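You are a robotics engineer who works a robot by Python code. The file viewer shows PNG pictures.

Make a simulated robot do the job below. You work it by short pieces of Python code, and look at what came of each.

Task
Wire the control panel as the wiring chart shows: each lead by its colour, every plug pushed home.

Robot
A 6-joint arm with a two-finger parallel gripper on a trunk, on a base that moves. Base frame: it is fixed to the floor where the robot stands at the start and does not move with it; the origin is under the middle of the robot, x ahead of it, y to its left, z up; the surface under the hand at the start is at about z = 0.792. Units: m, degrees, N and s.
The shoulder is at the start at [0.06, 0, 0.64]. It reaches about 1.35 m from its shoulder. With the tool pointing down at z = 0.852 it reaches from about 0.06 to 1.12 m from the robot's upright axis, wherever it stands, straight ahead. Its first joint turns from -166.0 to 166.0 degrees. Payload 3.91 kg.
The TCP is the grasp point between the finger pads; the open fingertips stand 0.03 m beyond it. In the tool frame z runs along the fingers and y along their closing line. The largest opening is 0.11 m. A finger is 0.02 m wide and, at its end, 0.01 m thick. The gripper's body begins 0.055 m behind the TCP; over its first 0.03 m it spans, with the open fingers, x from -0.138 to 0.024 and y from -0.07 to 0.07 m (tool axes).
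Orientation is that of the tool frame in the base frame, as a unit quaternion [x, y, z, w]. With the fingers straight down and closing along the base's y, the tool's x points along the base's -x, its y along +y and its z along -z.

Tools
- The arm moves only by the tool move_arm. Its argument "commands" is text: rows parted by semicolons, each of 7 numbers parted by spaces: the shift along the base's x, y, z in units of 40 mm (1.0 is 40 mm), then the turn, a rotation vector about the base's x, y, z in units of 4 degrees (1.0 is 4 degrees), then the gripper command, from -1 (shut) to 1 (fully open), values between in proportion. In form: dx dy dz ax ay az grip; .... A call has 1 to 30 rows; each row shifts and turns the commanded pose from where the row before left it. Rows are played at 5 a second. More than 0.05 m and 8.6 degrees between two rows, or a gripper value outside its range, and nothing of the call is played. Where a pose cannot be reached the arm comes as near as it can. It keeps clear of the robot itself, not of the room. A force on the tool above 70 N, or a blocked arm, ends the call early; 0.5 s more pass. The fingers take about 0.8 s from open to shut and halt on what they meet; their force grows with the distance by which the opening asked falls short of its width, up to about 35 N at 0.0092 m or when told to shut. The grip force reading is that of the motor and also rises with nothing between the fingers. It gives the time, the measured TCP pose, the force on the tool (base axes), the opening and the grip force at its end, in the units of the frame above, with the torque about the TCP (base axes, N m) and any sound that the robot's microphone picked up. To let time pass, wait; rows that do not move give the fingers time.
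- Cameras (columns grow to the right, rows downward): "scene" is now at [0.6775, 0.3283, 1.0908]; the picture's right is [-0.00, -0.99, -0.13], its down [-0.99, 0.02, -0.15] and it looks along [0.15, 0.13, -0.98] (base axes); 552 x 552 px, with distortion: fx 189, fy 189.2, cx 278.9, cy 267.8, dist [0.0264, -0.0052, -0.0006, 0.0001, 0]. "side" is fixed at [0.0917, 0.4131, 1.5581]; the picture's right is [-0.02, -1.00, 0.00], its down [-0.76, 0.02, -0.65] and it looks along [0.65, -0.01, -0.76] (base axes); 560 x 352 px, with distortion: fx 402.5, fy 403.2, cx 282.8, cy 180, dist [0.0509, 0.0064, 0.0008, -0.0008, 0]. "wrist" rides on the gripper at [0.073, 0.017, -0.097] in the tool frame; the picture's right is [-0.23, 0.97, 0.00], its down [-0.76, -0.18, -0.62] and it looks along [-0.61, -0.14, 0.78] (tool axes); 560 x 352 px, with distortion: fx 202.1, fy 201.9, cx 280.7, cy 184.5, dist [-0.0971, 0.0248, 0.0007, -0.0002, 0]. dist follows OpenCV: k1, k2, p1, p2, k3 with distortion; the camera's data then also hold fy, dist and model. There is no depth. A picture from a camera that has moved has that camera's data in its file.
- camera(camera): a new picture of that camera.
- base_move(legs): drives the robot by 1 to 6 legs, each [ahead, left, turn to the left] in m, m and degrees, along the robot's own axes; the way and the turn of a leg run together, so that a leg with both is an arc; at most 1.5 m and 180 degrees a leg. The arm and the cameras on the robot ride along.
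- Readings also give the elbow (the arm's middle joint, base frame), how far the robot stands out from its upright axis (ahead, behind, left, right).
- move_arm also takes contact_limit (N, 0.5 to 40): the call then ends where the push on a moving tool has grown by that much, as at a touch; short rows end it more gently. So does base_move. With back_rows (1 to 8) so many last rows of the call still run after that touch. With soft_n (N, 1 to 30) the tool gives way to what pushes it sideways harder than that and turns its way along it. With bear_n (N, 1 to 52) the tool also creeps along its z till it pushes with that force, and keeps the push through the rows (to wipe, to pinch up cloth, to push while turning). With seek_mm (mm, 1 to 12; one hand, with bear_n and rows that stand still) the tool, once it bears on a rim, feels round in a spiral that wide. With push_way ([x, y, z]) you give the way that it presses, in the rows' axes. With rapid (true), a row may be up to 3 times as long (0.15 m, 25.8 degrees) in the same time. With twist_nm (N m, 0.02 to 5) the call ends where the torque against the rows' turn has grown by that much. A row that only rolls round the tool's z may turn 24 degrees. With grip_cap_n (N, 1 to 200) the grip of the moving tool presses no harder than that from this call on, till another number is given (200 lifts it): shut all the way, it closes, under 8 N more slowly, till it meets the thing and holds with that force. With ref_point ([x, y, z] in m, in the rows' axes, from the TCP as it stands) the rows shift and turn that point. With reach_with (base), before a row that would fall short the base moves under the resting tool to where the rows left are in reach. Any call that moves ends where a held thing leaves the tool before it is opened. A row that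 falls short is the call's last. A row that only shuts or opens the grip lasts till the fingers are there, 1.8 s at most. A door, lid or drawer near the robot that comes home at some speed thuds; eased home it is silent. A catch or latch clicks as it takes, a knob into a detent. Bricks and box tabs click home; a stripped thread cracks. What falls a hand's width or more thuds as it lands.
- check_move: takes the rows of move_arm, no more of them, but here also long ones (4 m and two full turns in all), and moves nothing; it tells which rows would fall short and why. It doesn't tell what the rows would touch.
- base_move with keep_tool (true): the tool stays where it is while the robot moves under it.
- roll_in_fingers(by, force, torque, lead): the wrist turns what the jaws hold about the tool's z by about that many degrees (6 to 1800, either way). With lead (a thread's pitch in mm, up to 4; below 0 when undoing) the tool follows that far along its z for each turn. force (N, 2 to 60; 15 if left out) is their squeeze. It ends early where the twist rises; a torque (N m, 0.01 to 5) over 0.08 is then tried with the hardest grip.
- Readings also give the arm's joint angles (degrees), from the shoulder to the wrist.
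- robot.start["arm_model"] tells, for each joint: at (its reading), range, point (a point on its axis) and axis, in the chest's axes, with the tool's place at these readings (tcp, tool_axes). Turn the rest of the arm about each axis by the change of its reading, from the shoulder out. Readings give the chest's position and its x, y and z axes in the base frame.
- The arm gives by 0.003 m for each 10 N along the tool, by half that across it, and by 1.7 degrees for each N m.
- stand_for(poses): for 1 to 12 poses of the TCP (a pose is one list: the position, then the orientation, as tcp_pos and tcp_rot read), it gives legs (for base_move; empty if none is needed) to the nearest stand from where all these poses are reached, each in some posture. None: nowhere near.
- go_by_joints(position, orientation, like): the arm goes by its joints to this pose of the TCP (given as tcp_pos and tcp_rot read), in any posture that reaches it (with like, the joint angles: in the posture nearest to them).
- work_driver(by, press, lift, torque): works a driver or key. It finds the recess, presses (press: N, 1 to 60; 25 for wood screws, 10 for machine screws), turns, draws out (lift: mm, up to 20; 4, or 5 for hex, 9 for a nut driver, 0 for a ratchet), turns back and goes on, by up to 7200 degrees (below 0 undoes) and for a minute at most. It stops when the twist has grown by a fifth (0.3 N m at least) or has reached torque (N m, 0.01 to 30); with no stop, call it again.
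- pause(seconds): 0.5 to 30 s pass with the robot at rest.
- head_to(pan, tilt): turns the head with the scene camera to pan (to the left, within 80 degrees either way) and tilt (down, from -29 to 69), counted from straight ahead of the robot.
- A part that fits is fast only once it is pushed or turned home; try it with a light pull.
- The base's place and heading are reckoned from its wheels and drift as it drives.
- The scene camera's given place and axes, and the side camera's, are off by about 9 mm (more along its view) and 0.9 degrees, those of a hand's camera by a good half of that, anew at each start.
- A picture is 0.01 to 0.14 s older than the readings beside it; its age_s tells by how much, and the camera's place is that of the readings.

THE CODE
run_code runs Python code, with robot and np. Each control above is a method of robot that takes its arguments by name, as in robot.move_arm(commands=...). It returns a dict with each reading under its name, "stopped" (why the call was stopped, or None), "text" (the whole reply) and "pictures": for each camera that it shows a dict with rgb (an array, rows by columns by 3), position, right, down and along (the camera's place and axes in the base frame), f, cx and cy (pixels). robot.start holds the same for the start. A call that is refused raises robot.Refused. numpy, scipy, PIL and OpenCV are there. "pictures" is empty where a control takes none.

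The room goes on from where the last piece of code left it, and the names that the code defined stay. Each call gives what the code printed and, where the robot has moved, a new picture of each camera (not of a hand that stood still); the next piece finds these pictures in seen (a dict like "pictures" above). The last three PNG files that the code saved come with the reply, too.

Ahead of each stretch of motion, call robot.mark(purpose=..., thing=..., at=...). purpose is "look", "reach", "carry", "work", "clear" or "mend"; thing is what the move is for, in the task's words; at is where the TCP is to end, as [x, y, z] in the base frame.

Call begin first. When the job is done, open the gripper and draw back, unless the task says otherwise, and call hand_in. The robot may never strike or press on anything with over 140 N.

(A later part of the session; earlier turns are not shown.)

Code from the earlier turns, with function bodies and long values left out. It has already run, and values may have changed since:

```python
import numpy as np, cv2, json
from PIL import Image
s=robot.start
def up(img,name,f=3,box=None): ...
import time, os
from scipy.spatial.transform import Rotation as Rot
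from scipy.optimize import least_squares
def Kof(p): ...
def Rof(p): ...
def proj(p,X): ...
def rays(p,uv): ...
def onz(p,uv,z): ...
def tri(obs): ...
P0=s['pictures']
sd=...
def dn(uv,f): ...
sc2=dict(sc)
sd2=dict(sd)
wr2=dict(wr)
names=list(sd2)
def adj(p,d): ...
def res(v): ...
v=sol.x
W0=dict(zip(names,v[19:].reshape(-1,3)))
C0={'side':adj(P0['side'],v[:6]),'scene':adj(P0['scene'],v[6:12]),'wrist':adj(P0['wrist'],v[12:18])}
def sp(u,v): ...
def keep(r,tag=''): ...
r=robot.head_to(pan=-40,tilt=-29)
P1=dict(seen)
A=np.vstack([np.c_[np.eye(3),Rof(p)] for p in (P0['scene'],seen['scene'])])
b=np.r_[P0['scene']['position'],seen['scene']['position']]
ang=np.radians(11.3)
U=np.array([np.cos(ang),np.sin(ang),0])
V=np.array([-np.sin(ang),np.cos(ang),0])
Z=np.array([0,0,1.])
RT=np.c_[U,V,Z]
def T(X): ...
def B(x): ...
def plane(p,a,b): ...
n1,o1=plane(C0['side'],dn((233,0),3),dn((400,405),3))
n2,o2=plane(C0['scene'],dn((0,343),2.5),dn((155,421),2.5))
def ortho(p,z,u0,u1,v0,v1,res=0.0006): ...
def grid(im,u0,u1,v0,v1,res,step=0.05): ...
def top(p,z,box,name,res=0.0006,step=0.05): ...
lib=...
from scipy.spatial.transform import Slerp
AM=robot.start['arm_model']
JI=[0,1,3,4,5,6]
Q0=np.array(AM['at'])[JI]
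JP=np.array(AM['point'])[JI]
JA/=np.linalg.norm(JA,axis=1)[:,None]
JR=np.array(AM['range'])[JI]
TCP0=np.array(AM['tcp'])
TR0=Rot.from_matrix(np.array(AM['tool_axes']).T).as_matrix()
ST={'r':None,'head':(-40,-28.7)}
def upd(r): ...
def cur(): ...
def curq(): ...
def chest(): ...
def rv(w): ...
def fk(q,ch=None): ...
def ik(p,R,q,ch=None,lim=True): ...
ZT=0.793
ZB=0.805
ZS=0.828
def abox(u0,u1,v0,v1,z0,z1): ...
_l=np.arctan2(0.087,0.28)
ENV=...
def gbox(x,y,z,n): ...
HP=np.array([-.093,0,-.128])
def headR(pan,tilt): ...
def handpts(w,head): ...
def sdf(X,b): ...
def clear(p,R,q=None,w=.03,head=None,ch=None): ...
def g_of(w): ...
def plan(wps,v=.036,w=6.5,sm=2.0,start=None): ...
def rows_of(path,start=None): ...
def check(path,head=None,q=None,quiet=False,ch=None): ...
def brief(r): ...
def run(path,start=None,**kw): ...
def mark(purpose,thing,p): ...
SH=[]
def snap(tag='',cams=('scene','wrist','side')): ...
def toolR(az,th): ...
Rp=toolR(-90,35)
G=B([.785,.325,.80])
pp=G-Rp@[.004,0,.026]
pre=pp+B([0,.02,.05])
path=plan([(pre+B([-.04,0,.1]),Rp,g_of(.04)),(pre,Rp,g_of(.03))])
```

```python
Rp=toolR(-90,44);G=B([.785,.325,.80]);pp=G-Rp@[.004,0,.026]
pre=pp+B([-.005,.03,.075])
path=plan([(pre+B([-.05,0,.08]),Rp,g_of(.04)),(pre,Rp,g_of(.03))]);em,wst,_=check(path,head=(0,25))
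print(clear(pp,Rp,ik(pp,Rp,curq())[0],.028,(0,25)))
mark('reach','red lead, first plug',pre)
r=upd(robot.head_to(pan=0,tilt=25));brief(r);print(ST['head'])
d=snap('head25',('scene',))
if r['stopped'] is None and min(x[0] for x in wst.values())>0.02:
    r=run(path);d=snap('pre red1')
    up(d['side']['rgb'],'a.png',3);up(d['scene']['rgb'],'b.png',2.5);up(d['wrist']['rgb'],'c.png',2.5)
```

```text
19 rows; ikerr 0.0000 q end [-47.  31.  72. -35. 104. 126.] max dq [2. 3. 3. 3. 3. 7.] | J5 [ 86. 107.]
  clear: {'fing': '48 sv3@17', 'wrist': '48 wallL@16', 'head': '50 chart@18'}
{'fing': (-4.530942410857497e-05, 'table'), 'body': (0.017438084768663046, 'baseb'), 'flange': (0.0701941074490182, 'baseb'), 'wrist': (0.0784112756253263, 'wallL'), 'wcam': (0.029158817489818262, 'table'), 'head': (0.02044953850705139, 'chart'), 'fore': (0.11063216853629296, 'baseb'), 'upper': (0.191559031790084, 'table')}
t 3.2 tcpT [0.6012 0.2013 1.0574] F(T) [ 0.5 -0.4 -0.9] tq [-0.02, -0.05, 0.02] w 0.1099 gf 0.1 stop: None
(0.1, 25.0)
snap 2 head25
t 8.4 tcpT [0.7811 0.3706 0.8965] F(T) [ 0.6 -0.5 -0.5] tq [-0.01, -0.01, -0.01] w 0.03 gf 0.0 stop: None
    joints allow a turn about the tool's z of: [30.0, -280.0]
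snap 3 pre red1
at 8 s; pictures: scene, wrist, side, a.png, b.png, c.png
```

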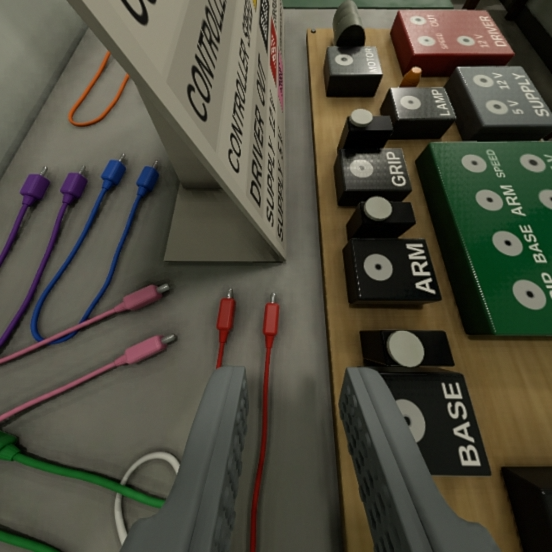

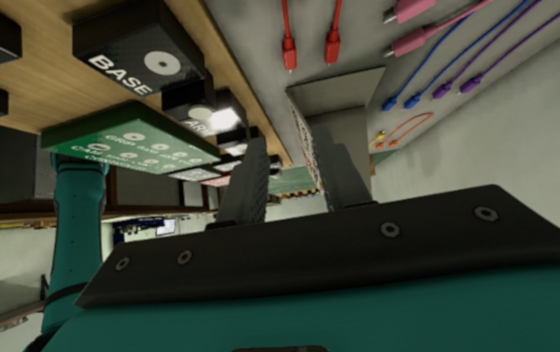

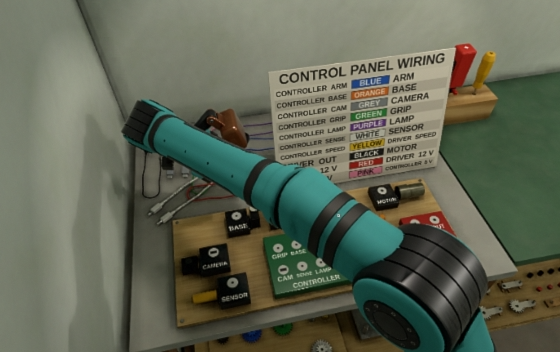

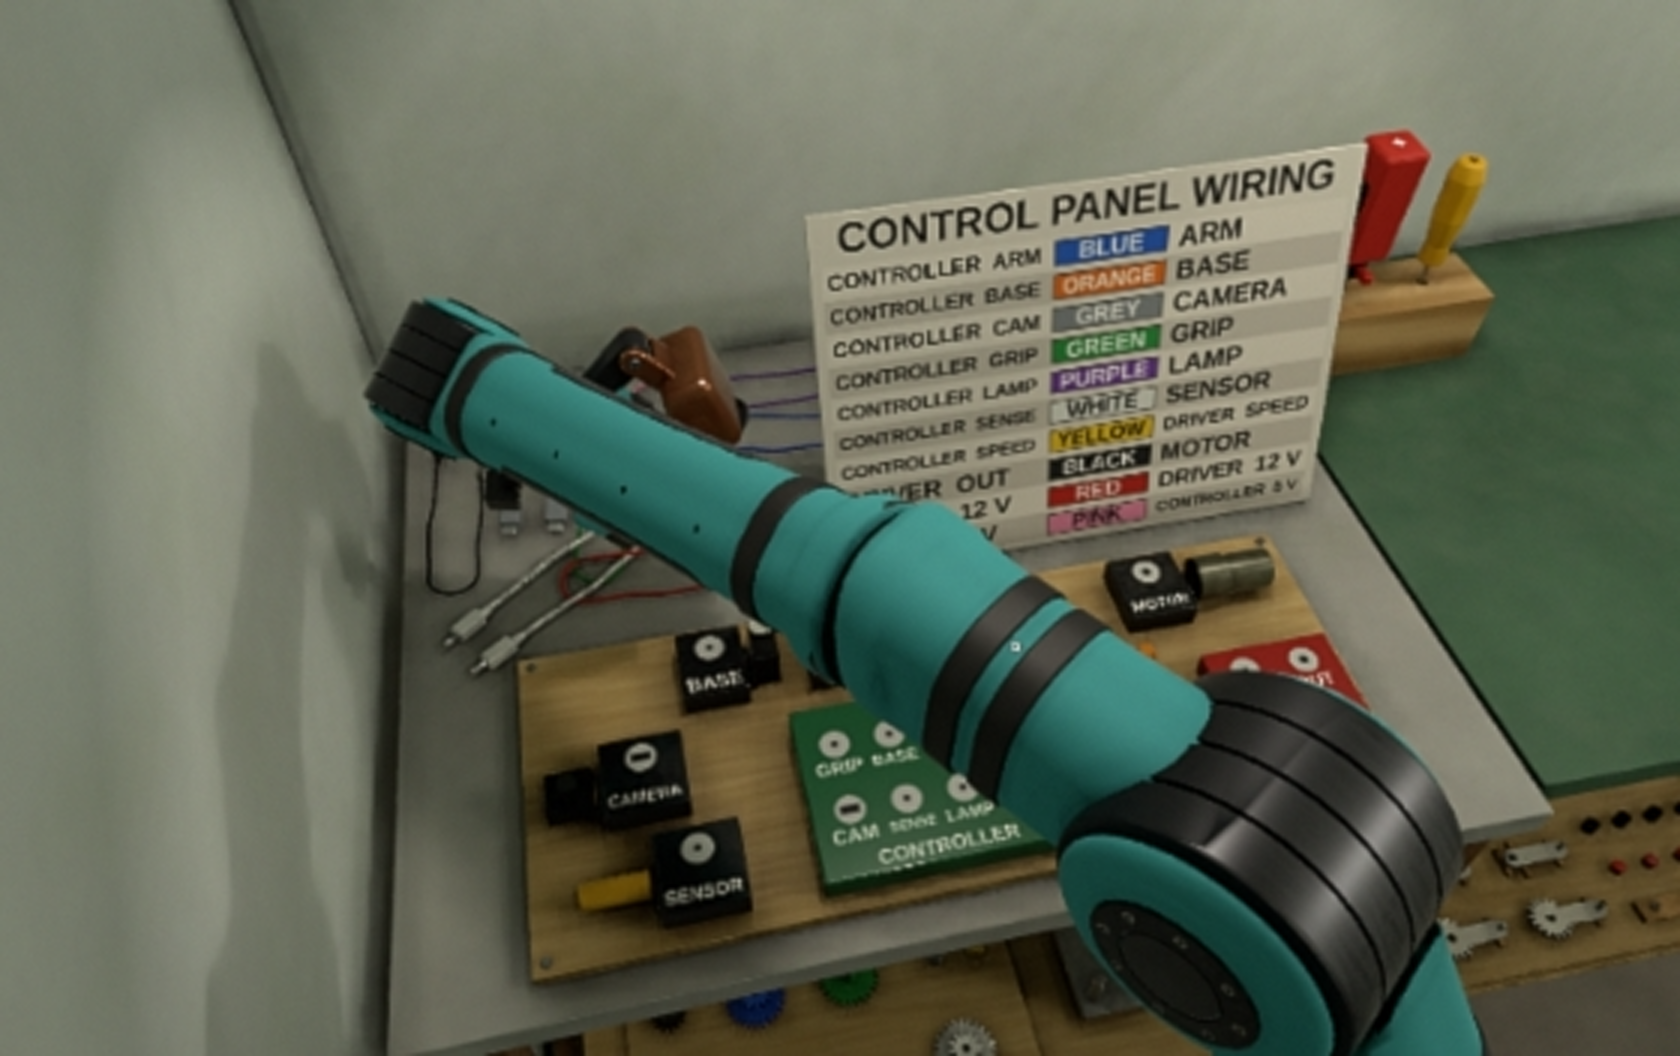

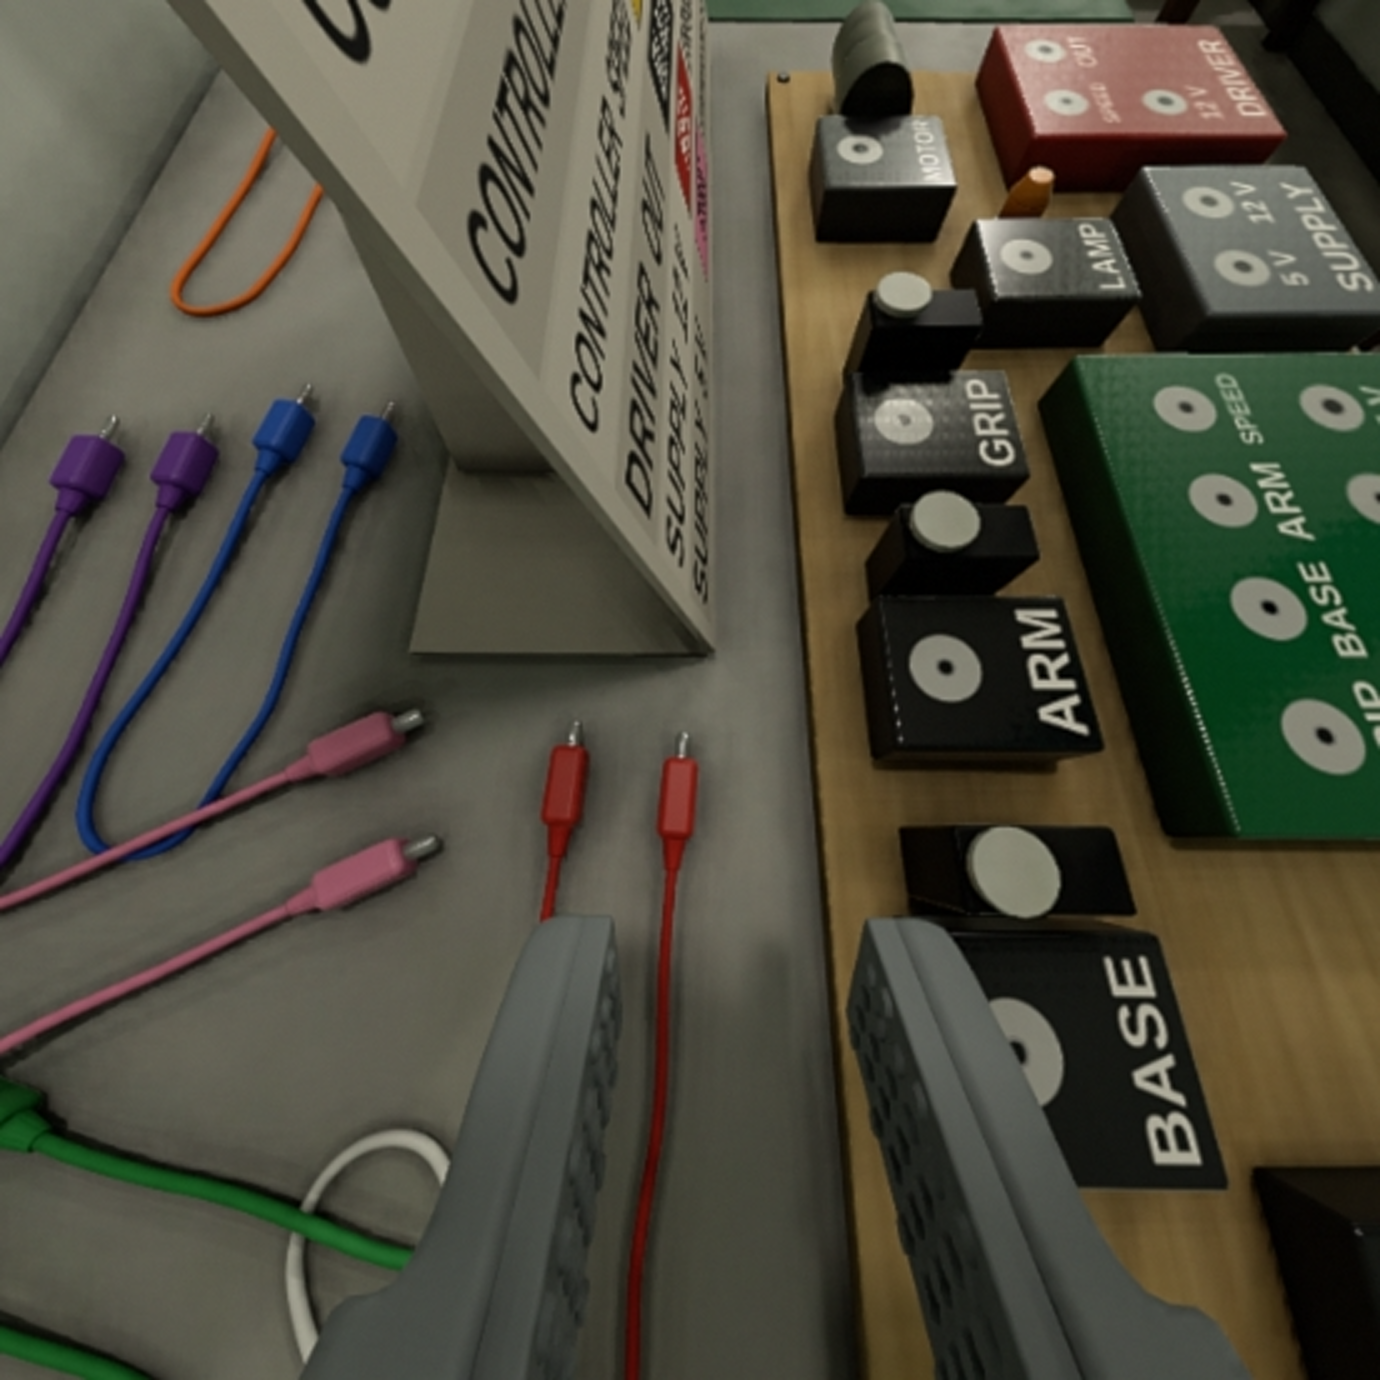

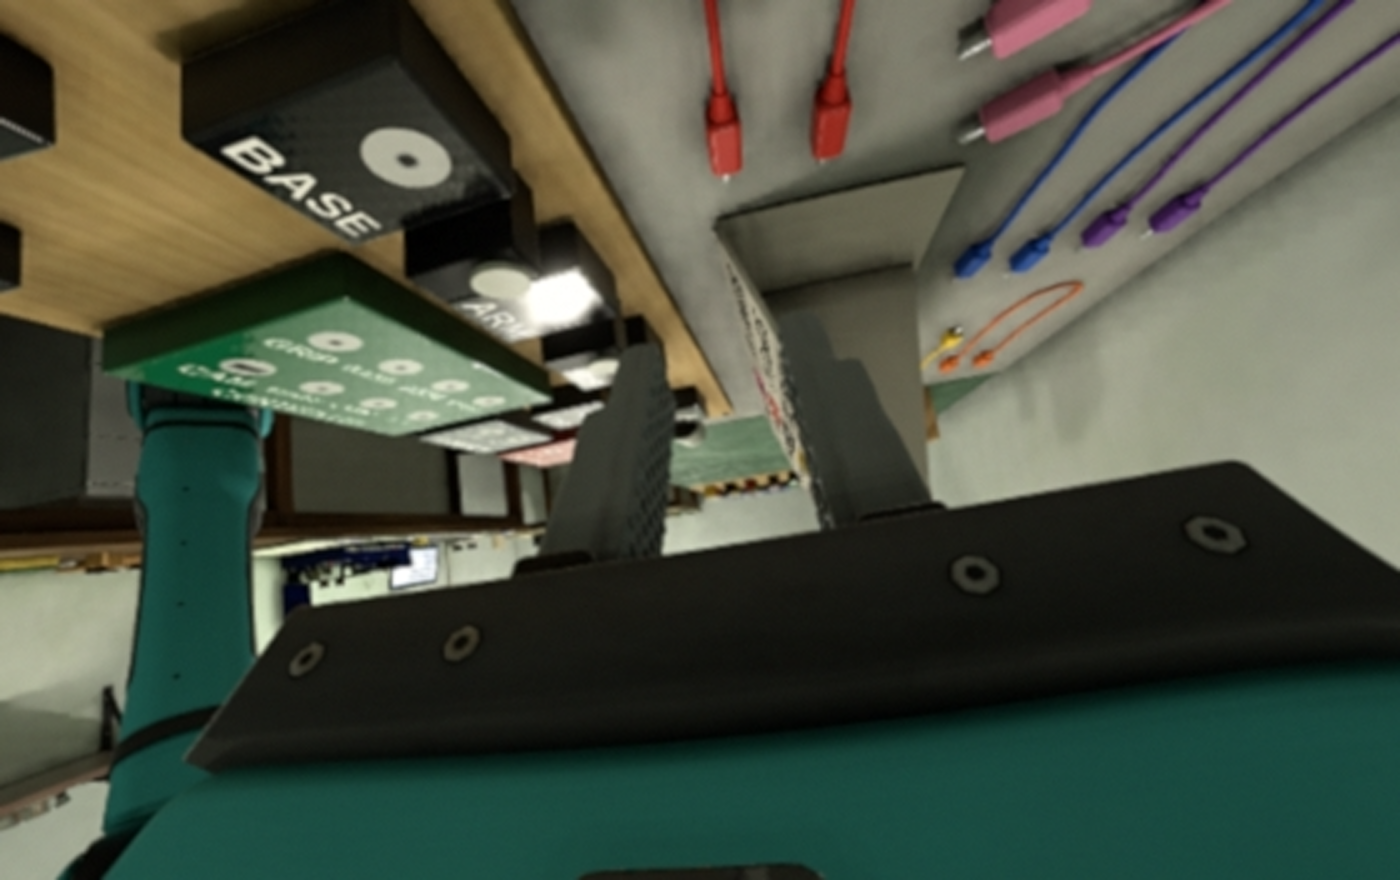

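```python
lib2=r'''
CAL={c:np.zeros(6) for c in ('scene','wrist','side')}
def cc(p,d):
    q=dict(p);R=Rof(p);q['position']=p['position']+R@d[:3];R=R@rv(d[3:6]);q['right'],q['down'],q['along']=R.T;return q
def cam(d,c): return cc(d[c],CAL[c])
def pj(p,X):
    Xc=(np.atleast_2d(X)-p['position'])@Rof(p);z=np.maximum(Xc[:,2],.005);x=Xc[:,0]/z;y=Xc[:,1]/z;k1,k2,p1,p2,k3=p['dist'];r2=x*x+y*y;f=1+k1*r2+k2*r2*r2
    uv=np.c_[p['f']*(x*f+2*p1*x*y+p2*(r2+2*x*x))+p['cx'],p['fy']*(y*f+p1*(r2+2*y*y)+2*p2*x*y)+p['cy']]
    uv[(Xc[:,2]<.005)|(r2>5.5)]=-1e3;return uv
def samp(p,X,img=None):
    uv=pj(p,X.reshape(-1,3)).reshape(X.shape[:-1]+(2,)).astype('f4')
    return cv2.remap(np.ascontiguousarray(p['rgb'] if img is None else img),uv[...,0],uv[...,1],cv2.INTER_CUBIC)
RR=.0104
def ring(p,X,search=.008):
    uv=pj(p,X+np.array([[0,0,0],[RR,0,0],[0,RR,0],[-RR,0,0],[0,-RR,0]]));h,w=p['rgb'].shape[:2]
    if (uv<2).any() or (uv[:,0]>w-3).any() or (uv[:,1]>h-3).any():return None
    if np.linalg.svd(uv[1:3]-uv[0])[1].min()<2.5:return None
    gi=p['rgb'].min(2).astype('f4');rs=.0004;n=int((.014+search)/rs);a=np.arange(-n,n+1)*rs
    g=samp(p,X+a[:,None,None]*U+a[None,:,None]*V,gi);m=int(.014/rs);yy,xx=np.mgrid[-m:m+1,-m:m+1]*rs;rr=np.hypot(xx,yy)
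    t=((rr<RR)&(rr>.0022)).astype('f4');sc_=cv2.matchTemplate(g,cv2.GaussianBlur(t,(0,0),1.5),cv2.TM_CCOEFF_NORMED);i,j=np.unravel_index(sc_.argmax(),sc_.shape)
    if sc_.max()<.6:return None
    c=X+(i+m-n)*rs*U+(j+m-n)*rs*V
    for it in range(2):
        an=np.linspace(0,2*np.pi,48,endpoint=False);dr=np.cos(an)[:,None]*U+np.sin(an)[:,None]*V;rr=np.arange(.007,.014,.0001)
        g=samp(p,c+dr[:,None,:]*rr[None,:,None],gi);gr=-np.gradient(cv2.GaussianBlur(g,(0,0),sigmaX=3,sigmaY=.3),axis=1)
        wg=np.maximum(gr-.5*gr.max(1)[:,None],0)+1e-9;re=(wg*rr).sum(1)/wg.sum(1)
        A=np.c_[np.cos(an),np.sin(an),np.ones(48)];ok=np.ones(48,bool)
        for k in range(4):
            x=np.linalg.lstsq(A[ok],re[ok],rcond=None)[0];e=re-A@x;ok=np.abs(e)<max(.0004,2*np.median(np.abs(e)))
        c=c+x[0]*U+x[1]*V
    if (np.abs(e)<.0007).mean()<.8 or abs(x[2]-RR)>.0013:return None
    return pj(p,c)[0],c,x[2]
OBS={}
def detect(i,search=.008,skip=()):
    d=SH[i]
    for c in CAL:
        if c not in d or (c=='side' and i>0):continue
        p=cam(d,c)
        for k in SK:
            if k in skip:continue
            o=ring(p,SK[k],search)
            if o is not None:OBS[(i,c,k)]=o[0]
def ba(verbose=True):
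    ks=list(SK);grp={}
    for (i,c,k),uv in OBS.items():grp.setdefault((i,c),[]).append((ks.index(k),uv))
    ids=sorted({i for i,c in grp});n0=18+2*len(ks)+1
    def res(v,split=False):
        X=np.c_[v[18:n0-1].reshape(-1,2),np.full(len(ks),v[n0-1])];r=[];D={}
        for (i,c),L in grp.items():
            j=list(CAL).index(c);p=cc(SH[i][c],v[6*j:6*j+6]);Xs=X[[a for a,b in L]]
            if c!='side':
                e=v[n0+6*ids.index(i):][:6];Xs=(Xs-SH[i]['p'])@rv(e[3:])+SH[i]['p']-e[:3]
            e=pj(p,Xs)-np.array([b for a,b in L]);r.append(e.ravel()/.25);D[i,c]=e
        if split:return D
        for j,sg in enumerate((1,.6,1)):r+=[v[6*j:6*j+3]/(.007*sg),v[6*j+3:6*j+6]/(.012*sg)]
        E=v[n0:].reshape(-1,6);r+=[E[:,:3].ravel()/.0003,E[:,3:].ravel()/.001]
        return np.concatenate(r)
    v0=np.r_[np.concatenate(list(CAL.values())),np.ravel([SK[k][:2] for k in ks]),SK[ks[0]][2],np.zeros(6*len(ids))]
    so=least_squares(res,v0,loss='soft_l1',f_scale=2,x_scale=.001);v=so.x
    for j,c in enumerate(CAL):CAL[c]=v[6*j:6*j+6]
    for j,k in enumerate(ks):SK[k]=np.r_[v[18+2*j:20+2*j],v[n0-1]]
    if verbose:
        sd_=np.sqrt(np.diag(np.linalg.inv(so.jac.T@so.jac)))
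        for j,c in enumerate(CAL):print(c,np.round(CAL[c]*1000,1),'+-',np.round(sd_[6*j:6*j+6]*1000,1))
        print('zs',v[n0-1],sd_[n0-1]);D=res(v,True)
        for (i,c),e in D.items():print(i,c,len(e),'rms %.2f max %.2f'%(np.sqrt((e**2).mean()),np.abs(e).max()),np.round(v[n0+6*ids.index(i):][:6]*1000,1))
'''
open('lib2.py','w').write(lib2);exec(lib2)
SK={k:W0[k].copy() for k in sd}
for j,c in enumerate(('side','scene','wrist')):
    R=Rof(P0[c]);CAL[c]=np.r_[R.T@v[6*j:6*j+3],R.T@v[6*j+3:6*j+6]]
for i in range(len(SH)):detect(i)
ba()
OBS={}
for i in range(len(SH)):detect(i,.004)
ba()
print([np.round(ring(cam(SH[3],'scene'),SK[k])[2],4) for k in ('ARM','cGRIP','cBASE')])
for k in SK:print(k,T(SK[k]))
```

```text
scene [-12.1  -0.9   4.8 -11.2  -8.6  -9.8] +- [0.9 0.6 0.7 1.9 1.4 1.4]
wrist [ 1.5 13.7  8.6 -1.9  2.9 -1.6] +- [1.1 1.7 1.1 3.3 2.  1.4]
side [  2.3  -7.2  33.1   1.2 -11.6 -11.9] +- [2.8 3.4 4.8 3.8 3.4 1.5]
zs 0.8428088264667539 0.002017125463081177
0 scene 19 rms 0.11 max 0.32 [ 0.   0.4  0.2 -0.1 -0.7 -0.9]
0 wrist 19 rms 0.12 max 0.33 [ 0.   0.4  0.2 -0.1 -0.7 -0.9]
0 side 20 rms 0.14 max 0.35 [ 0.   0.4  0.2 -0.1 -0.7 -0.9]
1 scene 4 rms 0.79 max 1.63 [-0.   0.4  0.7 -0.5 -0.1 -0.4]
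1 wrist 19 rms 0.09 max 0.26 [-0.   0.4  0.7 -0.5 -0.1 -0.4]
2 scene 20 rms 0.13 max 0.39 [-0.8 -0.6 -0.3 -1.3  0.9  3.2]
3 wrist 1 rms 0.41 max 0.48 [ 0.8 -0.2 -0.4  0.2 -0.9  1. ]
scene [-4.4 -6.1 14.2 -6.8 -3.3 -5.8] +- [1.  0.8 1.3 1.7 1.2 0.9]
wrist [-4.9  7.6  9.8 -3.  -6.8  0.5] +- [1.1 1.7 1.  3.2 1.9 1.3]
side [-2.2  0.6 -2.  -1.3 -1.9 -8.7] +- [3.  3.4 6.6 3.6 3.2 1.3]
zs 0.8157540910123868 0.003981475931395381
0 scene 19 rms 0.04 max 0.12 [ 0.   0.   0.  -0.  -0.2 -0. ]
0 wrist 19 rms 0.04 max 0.08 [ 0.   0.   0.  -0.  -0.2 -0. ]
0 side 20 rms 0.04 max 0.11 [ 0.   0.   0.  -0.  -0.2 -0. ]
1 scene 4 rms 0.05 max 0.08 [ 0.   0.   0.  -0.1 -0.  -0.1]
1 wrist 19 rms 0.03 max 0.11 [ 0.   0.   0.  -0.1 -0.  -0.1]
2 scene 20 rms 0.04 max 0.10 [-0.  -0.  -0.1  0.1  0.1  0.1]
[np.float64(0.0105), np.float64(0.0106), np.float64(0.0107)]
cGRIP [0.6091 0.3029 0.8158]
cBASE [0.6092 0.2631 0.8158]
cARM [0.6093 0.2232 0.8158]
cSPEED [0.6095 0.1833 0.8158]
cCAM [0.5572 0.3027 0.8158]
cSENSE [0.5574 0.2629 0.8158]
cLAMP [0.5575 0.223  0.8158]
c5V [0.5576 0.1832 0.8158]
s5V [0.5639 0.1095 0.8158]
s12V [0.564  0.0677 0.8158]
dSPEED [ 0.6082 -0.008   0.8158]
d12V [ 0.5602 -0.0081  0.8158]
dOUT [ 0.6084 -0.0538  0.8158]
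BASE [0.7103 0.3781 0.8158]
ARM [0.7106 0.2834 0.8158]
GRIP [0.711  0.1887 0.8158]
LAMP [0.6495 0.1017 0.8158]
MOTOR [0.7116 0.0292 0.8158]
CAMERA [0.6274 0.4376 0.8158]
SENSOR [0.5509 0.4074 0.8158]
at 8 s; pictures: none, as the robot has not moved
```

```python
for k,uv in {'ARM':(945,667),'cGRIP':(1324,736),'cBASE':(1268,607),'cARM':(1223,499),'cSPEED':(1184,408),'LAMP':(1025,255),'MOTOR':(859,148),'s5V':(1242,267),'dOUT':(1045,50)}.items():
    print(k,pj(cam(SH[3],'scene'),SK[k])[0],dn(uv,2.5)); OBS[(3,'scene',k)]=dn(uv,2.5)
OBS[(3,'wrist','BASE')]=dn((406,159),2.5);OBS[(3,'wrist','cGRIP')]=dn((335,342),2.5)
ba()
for it in range(2):
    OBS={}
    for i in range(len(SH)):detect(i,.004)
    ba(it==1)
for k in SK:print(k,T(SK[k]))
```

```text
ARM [378.2552 264.2458] [377.7 266.5]
cGRIP [529.5273 291.4878] [529.3 294.1]
cBASE [507.6882 240.4374] [506.9 242.5]
cARM [489.5207 197.4697] [488.9 199.3]
cSPEED [474.1975 160.7318] [473.3 162.9]
LAMP [410.7096 100.1652] [409.7 101.7]
MOTOR [344.1017  57.6249] [343.3  58.9]
s5V [497.084  104.8414] [496.5 106.5]
dOUT [418.1877  18.3048] [417.7  19.7]
scene [-4.4 -5.5 15.2 -7.1 -3.8 -4.6] +- [0.4 0.5 0.4 1.1 0.9 0.7]
wrist [-3.9  5.9  9.1 -1.  -9.2 -0.7] +- [0.8 0.8 0.7 1.6 1.4 1. ]
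side [-4.1  2.6 -8.8 -1.6 -1.  -8.9] +- [2.8 3.3 3.  3.5 3.1 1.3]
zs 0.8122215513444089 0.0011271407454475982
0 scene 19 rms 0.09 max 0.28 [ 0.  -0.   0.1  0.  -0.7  0.4]
0 wrist 19 rms 0.10 max 0.22 [ 0.  -0.   0.1  0.  -0.7  0.4]
0 side 20 rms 0.05 max 0.11 [ 0.  -0.   0.1  0.  -0.7  0.4]
1 scene 4 rms 0.09 max 0.17 [-0.  -0.   0.4 -0.  -0.2 -0.1]
1 wrist 19 rms 0.08 max 0.17 [-0.  -0.   0.4 -0.  -0.2 -0.1]
2 scene 20 rms 0.07 max 0.20 [-0.1  0.2 -0.4  0.4  0.2  1.1]
3 scene 9 rms 0.16 max 0.36 [ 0.1 -0.1 -0.2  0.3  0.1 -1.1]
3 wrist 2 rms 0.40 max 0.61 [ 0.1 -0.1 -0.2  0.3  0.1 -1.1]
scene [-4.1 -5.1 15.2 -7.1 -4.5 -3.9] +- [0.4 0.5 0.4 1.  0.9 0.7]
wrist [-4.6  5.2  8.7 -1.1 -7.9  0. ] +- [0.7 0.7 0.6 1.6 1.3 0.9]
side [ -4.1   3.4 -10.7  -1.4  -1.2  -8.5] +- [2.8 3.3 2.8 3.6 3.  1.3]
zs 0.8115920492940986 0.001061309121298833
0 scene 19 rms 0.08 max 0.22 [ 0.1 -0.   0.2 -0.1 -0.7  0.3]
0 wrist 19 rms 0.12 max 0.22 [ 0.1 -0.   0.2 -0.1 -0.7  0.3]
0 side 20 rms 0.05 max 0.11 [ 0.1 -0.   0.2 -0.1 -0.7  0.3]
1 scene 4 rms 0.09 max 0.17 [-0.  -0.   0.5 -0.2 -0.2 -0.4]
1 wrist 19 rms 0.07 max 0.17 [-0.  -0.   0.5 -0.2 -0.2 -0.4]
2 scene 20 rms 0.06 max 0.17 [-0.1  0.2 -0.6  0.6  0.4  1.5]
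3 scene 14 rms 0.08 max 0.26 [ 0.1 -0.1 -0.1  0.1  0.7 -0.7]
3 wrist 4 rms 0.24 max 0.49 [ 0.1 -0.1 -0.1  0.1  0.7 -0.7]
cGRIP [0.6069 0.3049 0.8116]
cBASE [0.607  0.2646 0.8116]
cARM [0.6071 0.2242 0.8116]
cSPEED [0.6073 0.1838 0.8116]
cCAM [0.5544 0.3048 0.8116]
cSENSE [0.5546 0.2644 0.8116]
cLAMP [0.5547 0.224  0.8116]
c5V [0.5548 0.1838 0.8116]
s5V [0.5611 0.1092 0.8116]
s12V [0.5612 0.0669 0.8116]
dSPEED [ 0.6059 -0.0097  0.8116]
d12V [ 0.5574 -0.0098  0.8116]
dOUT [ 0.6061 -0.056   0.8116]
BASE [0.7093 0.3809 0.8116]
ARM [0.7097 0.2849 0.8116]
GRIP [0.71   0.1891 0.8116]
LAMP [0.6478 0.1011 0.8116]
MOTOR [0.7105 0.0278 0.8116]
CAMERA [0.6256 0.4411 0.8116]
SENSOR [0.548  0.4108 0.8116]
at 8 s; pictures: none, as the robot has not moved
```

```python
lib3=r'''
CAL={c:np.r_[CAL[c][:6],np.zeros(3)] if len(CAL[c])==6 else CAL[c] for c in CAL}
def cc(p,d):
    q=dict(p);R=Rof(p);q['position']=p['position']+R@d[:3];R=R@rv(d[3:6]);q['right'],q['down'],q['along']=R.T
    q['cx']=p['cx']+d[6]*200;q['cy']=p['cy']+d[7]*200;q['f']=p['f']*(1+d[8]);q['fy']=p['fy']*(1+d[8]);return q
def ba(verbose=True,sp=.0005,sr=.0015,sc_=.005,sf=.003,sig=.12):
    ks=list(SK);grp={}
    for (i,c,k),uv in OBS.items():grp.setdefault((i,c),[]).append((ks.index(k),uv))
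    ids=sorted({i for i,c in grp});n0=27+2*len(ks)+1
    G={key:([a for a,b in L],np.array([b for a,b in L])) for key,L in grp.items()}
    def res(v,split=False):
        X=np.c_[v[27:n0-1].reshape(-1,2),np.full(len(ks),v[n0-1])];r=[];D={}
        for (i,c),(ix,uv) in G.items():
            j=list(CAL).index(c);p=cc(SH[i][c],v[9*j:9*j+9]);Xs=X[ix]
            if c!='side':
                e=v[n0+6*ids.index(i):][:6];Xs=(Xs-SH[i]['p'])@rv(e[3:])+SH[i]['p']-e[:3]
            e=pj(p,Xs)-uv;dist=np.linalg.norm(Xs-p['position'],axis=1);r.append((e/np.hypot(sig,.0001*200/dist)[:,None]).ravel());D[i,c]=e
        if split:return D
        for j,sg in enumerate((1,.6,1)):r+=[v[9*j:9*j+3]/(np.array([.005,.005,.009])*sg),v[9*j+3:9*j+6]/(.01*sg),v[9*j+6:9*j+8]/sc_,v[9*j+8:9*j+9]/sf]
        E=v[n0:].reshape(-1,6);r+=[E[:,:3].ravel()/sp,E[:,3:].ravel()/sr]
        return np.concatenate(r)
    v0=np.r_[np.concatenate(list(CAL.values())),np.ravel([SK[k][:2] for k in ks]),SK[ks[0]][2],np.zeros(6*len(ids))]
    so=least_squares(res,v0,loss='soft_l1',f_scale=2,x_scale=.001);v=so.x
    for j,c in enumerate(CAL):CAL[c]=v[9*j:9*j+9]
    for j,k in enumerate(ks):SK[k]=np.r_[v[27+2*j:29+2*j],v[n0-1]]
    if verbose:
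        sd_=np.sqrt(np.diag(np.linalg.inv(so.jac.T@so.jac)))
        for j,c in enumerate(CAL):print(c,np.round(CAL[c]*1000,1),'+-',np.round(sd_[9*j:9*j+9]*1000,1))
        print('zs',v[n0-1],sd_[n0-1],'cost',so.cost);D=res(v,True)
        for (i,c),e in D.items():print(i,c,len(e),'rms %.2f max %.2f'%(np.sqrt((e**2).mean()),np.abs(e).max()),np.round(v[n0+6*ids.index(i):][:6]*1000,1))
def view(d,c,name=None,f=4,box=None,lines=(),pts=(),gain=1):
    p=cam(d,c);img=p['rgb'];x0=y0=0
    if box is not None:x0,y0,x1,y1=box;img=img[y0:y1,x0:x1]
    if gain!=1:img=(255*(img/255.)**(1/gain)).astype('u1')
    im=cv2.resize(np.ascontiguousarray(img),None,fx=f,fy=f,interpolation=cv2.INTER_CUBIC)
    tr=lambda X:((pj(p,X)-[x0,y0]+.5)*f-.5)
    for L,col in lines:
        L=np.array(L);Ld=np.concatenate([np.linspace(a,b,6) for a,b in zip(L[:-1],L[1:])]);cv2.polylines(im,[np.round(tr(Ld)*8).astype('i4')],False,col,1,cv2.LINE_AA,3)
    for X,col in pts:
        q=np.round(tr(X)[0]).astype(int);cv2.drawMarker(im,(int(q[0]),int(q[1])),col,cv2.MARKER_CROSS,11,1)
    if name:Image.fromarray(im).save(name)
    return im
def finglines(d):
    L=[]
    for sg in (1,-1):
        y=sg*d['w']/2;P=np.array([[-.01,y,-.01],[-.01,y,.03],[.01,y,.03],[.01,y,-.01]]);L.append((d['p']+P@d['R'].T,(0,255,255)))
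    return L
'''
open('lib3.py','w').write(lib3);exec(lib3)
ba(sp=.0003,sr=.001,sc_=.0002,sf=.0001);ba()
d=SH[3]
view(d,'scene','a.png',5,(180,330,430,552),finglines(d));view(d,'wrist','b.png',7,(200,100,390,240),finglines(d),gain=1.6)
d=SH[0];view(d,'wrist','c.png',4,(120,90,500,250),finglines(d),gain=1.4);
```

```text
scene [-3.6 -4.5 15.4 -7.1 -5.1 -3.9  0.   0.   0. ] +- [0.3 0.3 0.3 0.7 0.7 0.5 0.2 0.2 0.1]
wrist [-5.5  4.8  8.   0.5 -7.4  0.   0.2 -0.1 -0. ] +- [0.5 0.5 0.4 1.1 0.9 0.7 0.2 0.2 0.1]
side [ -3.5   4.5 -14.1  -1.3  -1.8  -8.7  -0.   -0.   -0. ] +- [1.6 1.9 2.2 2.  1.8 0.8 0.2 0.2 0.1]
zs 0.8104933782776614 0.0008808610483711848 cost 54.761272175858636
0 scene 19 rms 0.07 max 0.21 [ 0.   0.   0.5 -0.3 -1.3  0.4]
0 wrist 19 rms 0.09 max 0.16 [ 0.   0.   0.5 -0.3 -1.3  0.4]
0 side 20 rms 0.05 max 0.11 [ 0.   0.   0.5 -0.3 -1.3  0.4]
1 scene 4 rms 0.07 max 0.13 [ 0.  -0.   0.7 -0.3 -0.7 -0.2]
1 wrist 19 rms 0.06 max 0.14 [ 0.  -0.   0.7 -0.3 -0.7 -0.2]
2 scene 20 rms 0.04 max 0.09 [-0.3  0.3 -0.9  0.2  0.4  2.2]
3 scene 14 rms 0.08 max 0.19 [ 0.2 -0.3 -0.4 -0.   1.8 -0.7]
3 wrist 4 rms 0.18 max 0.37 [ 0.2 -0.3 -0.4 -0.   1.8 -0.7]
scene [-4.  -5.6 14.9 -7.2 -5.2 -4.5 -0.2 -1.2  0.5] +- [0.5 0.6 0.5 0.9 0.8 0.5 1.1 1.2 1.5]
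wrist [-4.8  4.7 10.7  5.2 -5.   0.9  3.2 -9.1 -3.4] +- [0.6 0.6 1.1 2.3 1.4 0.8 1.7 2.8 2. ]
side [-3.3  3.2 -9.4 -0.7 -5.1 -8.4 -6.7 -0.5 -1.2] +- [1.7 1.9 3.6 3.2 2.7 0.9 4.7 4.7 2.9]
zs 0.8123248702426007 0.0011508817079215882 cost 28.86064732933643
0 scene 19 rms 0.04 max 0.12 [ 0.   0.   0.3 -0.  -0.8 -0. ]
0 wrist 19 rms 0.05 max 0.12 [ 0.   0.   0.3 -0.  -0.8 -0. ]
0 side 20 rms 0.05 max 0.10 [ 0.   0.   0.3 -0.  -0.8 -0. ]
1 scene 4 rms 0.03 max 0.05 [ 0.   0.   0.4 -0.2 -0.6 -0.3]
1 wrist 19 rms 0.04 max 0.14 [ 0.   0.   0.4 -0.2 -0.6 -0.3]
2 scene 20 rms 0.03 max 0.09 [-0.2  0.1 -0.5  0.4  0.3  1.8]
3 scene 14 rms 0.05 max 0.10 [ 0.1 -0.2 -0.2 -0.5  2.  -0.8]
3 wrist 4 rms 0.10 max 0.25 [ 0.1 -0.2 -0.2 -0.5  2.  -0.8]
at 8 s; pictures: a.png, b.png, c.png
```

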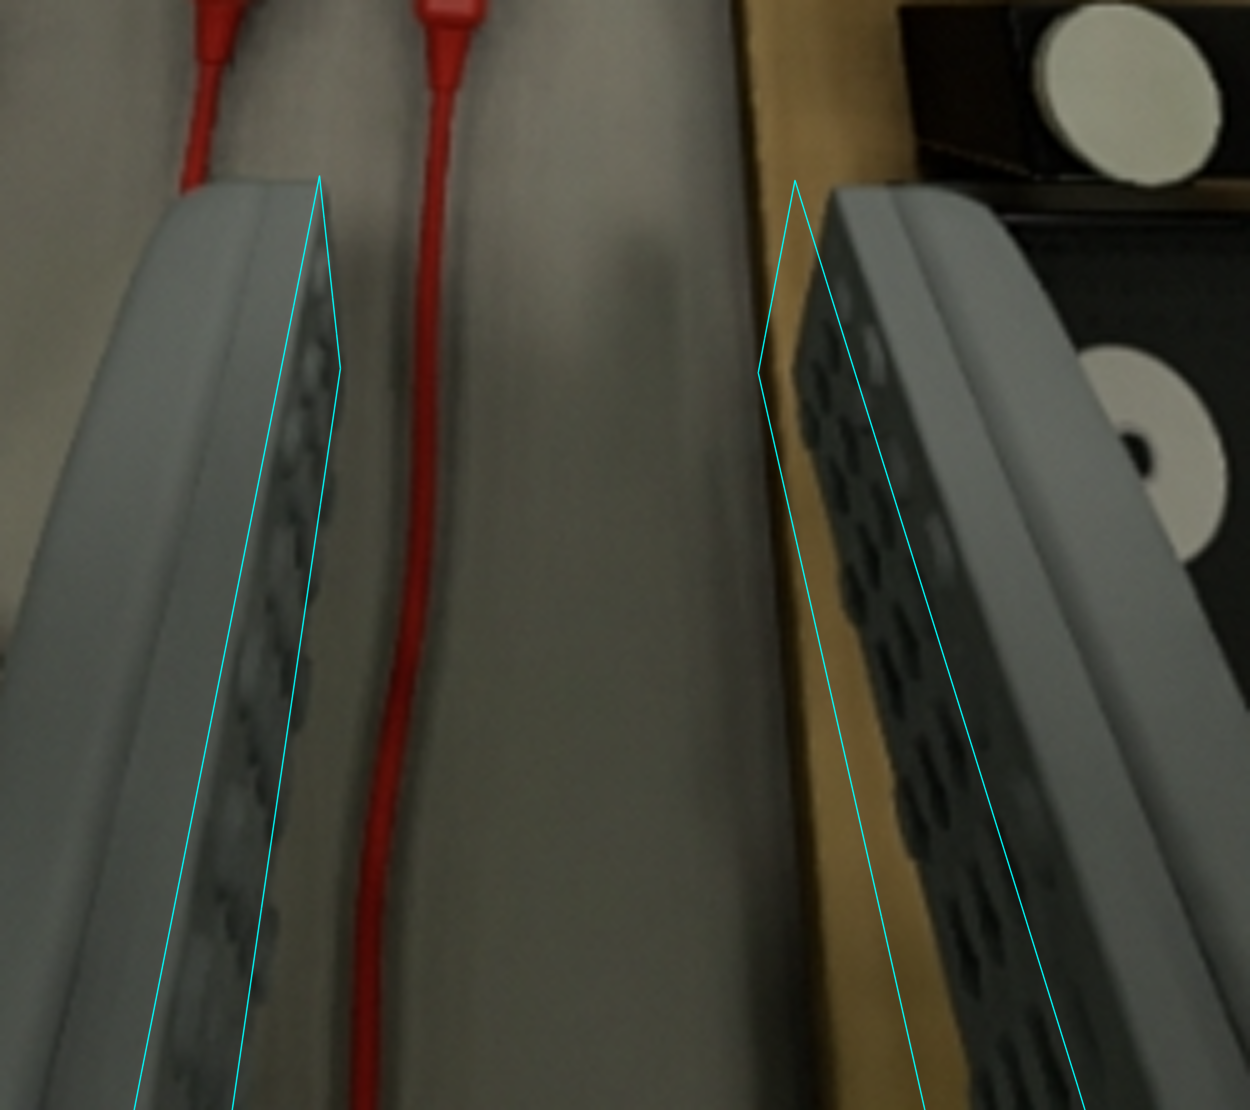

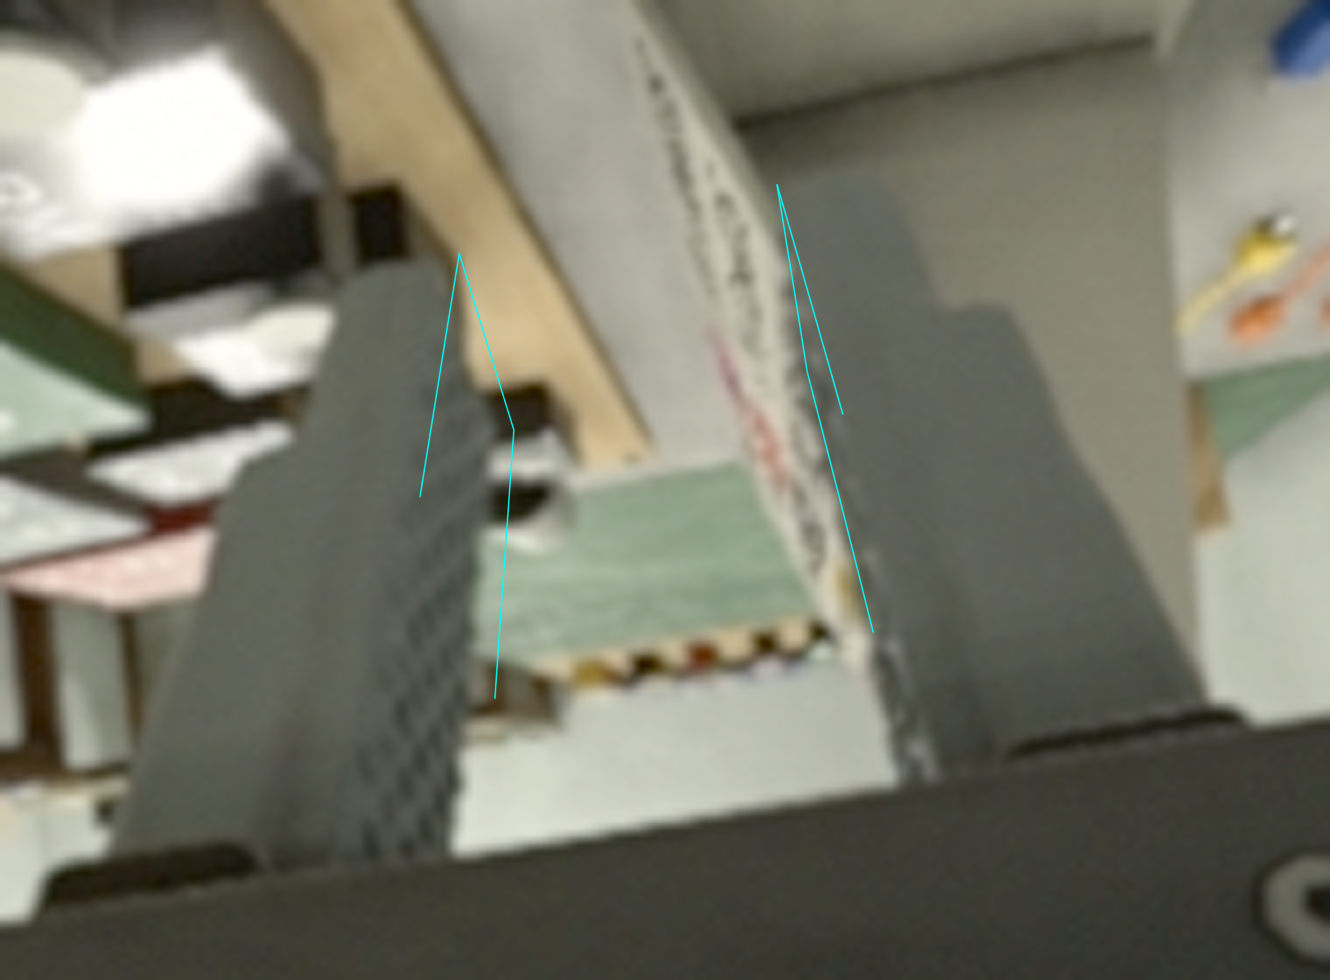

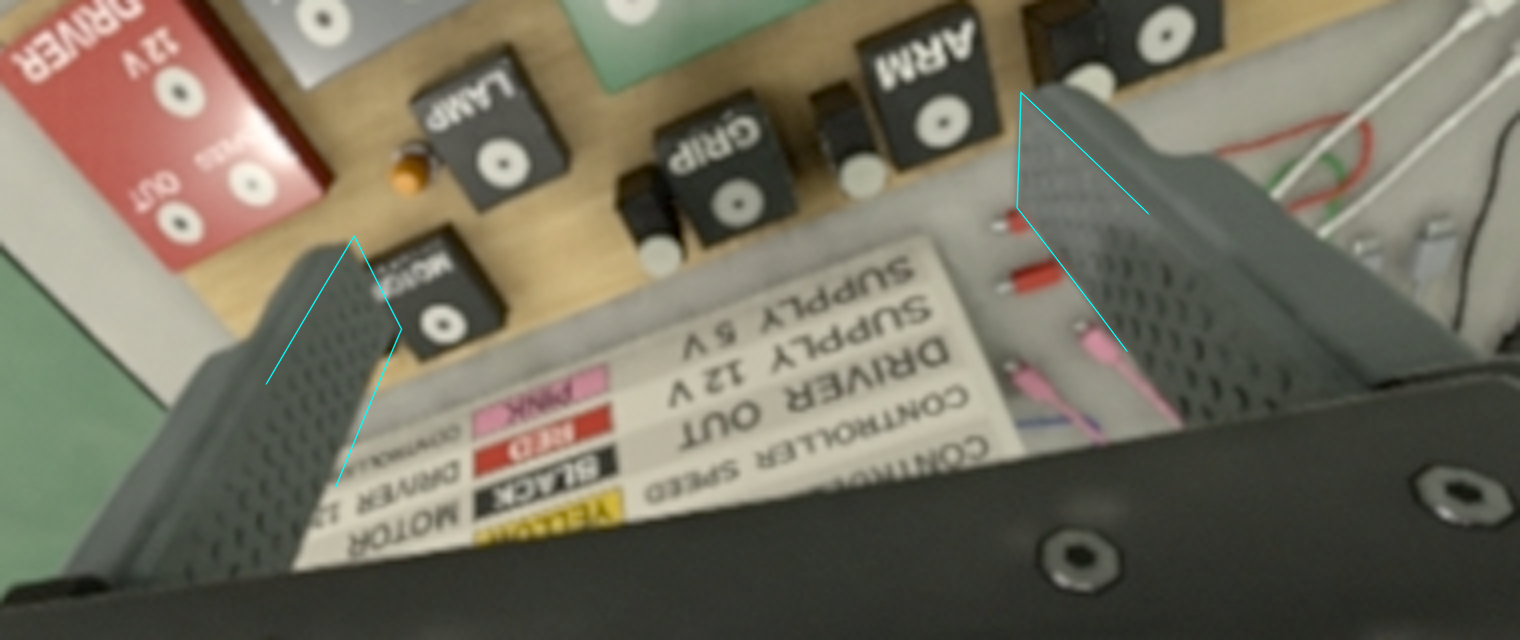

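```python
ba(False,sc_=.002,sf=.001)
print(CAL)
ZS=SK['ARM'][2];print('ZS',ZS)
c0={c:cam(SH[0],c) for c in CAL};c1=cam(SH[1],'scene');c3={c:cam(SH[3],c) for c in CAL}
def t3(*obs):
    X,e=tri(obs);return T(X),e
for k in ('chBL','tBL','scBL','scFL','scBR','scFR','tFR'):
    obs=[(c0['side'],dn(sd2[k],3))]
    if k in sc2: obs.append((c0['scene'],dn(sc2[k],2.5)))
    if k in wr2: obs.append((c0['wrist'],dn(wr2[k],3)))
    print(k,*t3(*obs))
print('chart TR',*t3((c1,(399.5,225)),(c3['side'],dn((1366,143),3))))
print('foot BL',*t3((c3['scene'],dn((412,652),2.5)),(c3['wrist'],dn((963,166),2.5))))
print('foot FL',*t3((c3['scene'],dn((712,654),2.5)),(c3['wrist'],dn((716,222),2.5))))
print('strut',*t3((c3['scene'],dn((456,465),2.5)),(c3['wrist'],dn((914,267),2.5))))
n1,o1=plane(c0['side'],dn((233,0),3),dn((400,405),3)); n2,o2=plane(c0['scene'],dn((0,343),2.5),dn((155,421),2.5))
for z in (0.8,1.0):
    xy=np.linalg.solve([n1[:2],n2[:2]],[n1@o1-n1[2]*z,n2@o2-n2[2]*z]);print('corner',T(np.r_[xy,z]))
n,o=plane(c0['scene'],dn((636,697),2.5),dn((75,0),2.5));d_=rays(c0['side'],dn((805,215),3))[0];print('chart TL',T(c0['side']['position']+d_*((o-c0['side']['position'])@n/(d_@n))))
view(SH[3],'scene','a.png',10,(190,275,310,375));view(SH[3],'wrist','b.png',10,(265,0,375,90))
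c2=cam(SH[2],'scene');top(c2,ZS,(0.46,0.76,-0.14,0.56),'c.png',0.0005);
```

```text
{'scene': array([-0.0037, -0.005 ,  0.0151, -0.007 , -0.0053, -0.0043,  0.0001, -0.0004,  0.0002]), 'wrist': array([-0.0049,  0.0048,  0.0092,  0.0031, -0.0054,  0.0007,  0.0035, -0.0046, -0.0006]), 'side': array([-0.0032,  0.0038, -0.012 , -0.0011, -0.0028, -0.0086, -0.0016, -0.0001, -0.0002])}
ZS 0.8114646901381402
chBL [0.779  0.2684 0.7831] [array([-0.3, -0.4]), array([-1.1, -0. ]), array([-1.3, -0.4])]
tBL [1.0893 0.6189 0.7754] [array([-0., -0.]), array([0., 0.])]
scBL [0.7351 0.5178 0.7895] [array([0. , 0.2]), array([0.1, 0.1]), array([0.2, 0.3])]
scFL [0.5006 0.5169 0.7902] [array([0., 0.]), array([-0.1, -0. ])]
scBR [ 0.7365 -0.0886  0.7891] [array([-0.2,  0.2]), array([ 0.6, -0.3])]
scFR [ 0.5024 -0.0871  0.7906] [array([-0.5,  0.4]), array([-0.4,  0.6])]
tFR [ 0.4706 -0.1871  0.7758] [array([ 0.2, -0.2]), array([ 0.2, -0.3])]
chart TR [ 0.8733 -0.1537  1.0695] [array([ 0.3, -0.6]), array([0.1, 0.3])]
foot BL [0.8937 0.269  0.7786] [array([-0., -0.]), array([-0., -0.])]
foot FL [0.7802 0.2694 0.78  ] [array([-0.8, -0. ]), array([-0.6,  0.1])]
strut [0.8893 0.1852 0.7832] [array([-0.5, -0.1]), array([-0.3, -0.1])]
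corner [1.0886 0.6302 0.8   ]
corner [1.0834 0.6317 1.    ]
chart TL [0.8725 0.2689 1.0708]
at 8 s; pictures: a.png, b.png, c.png
```

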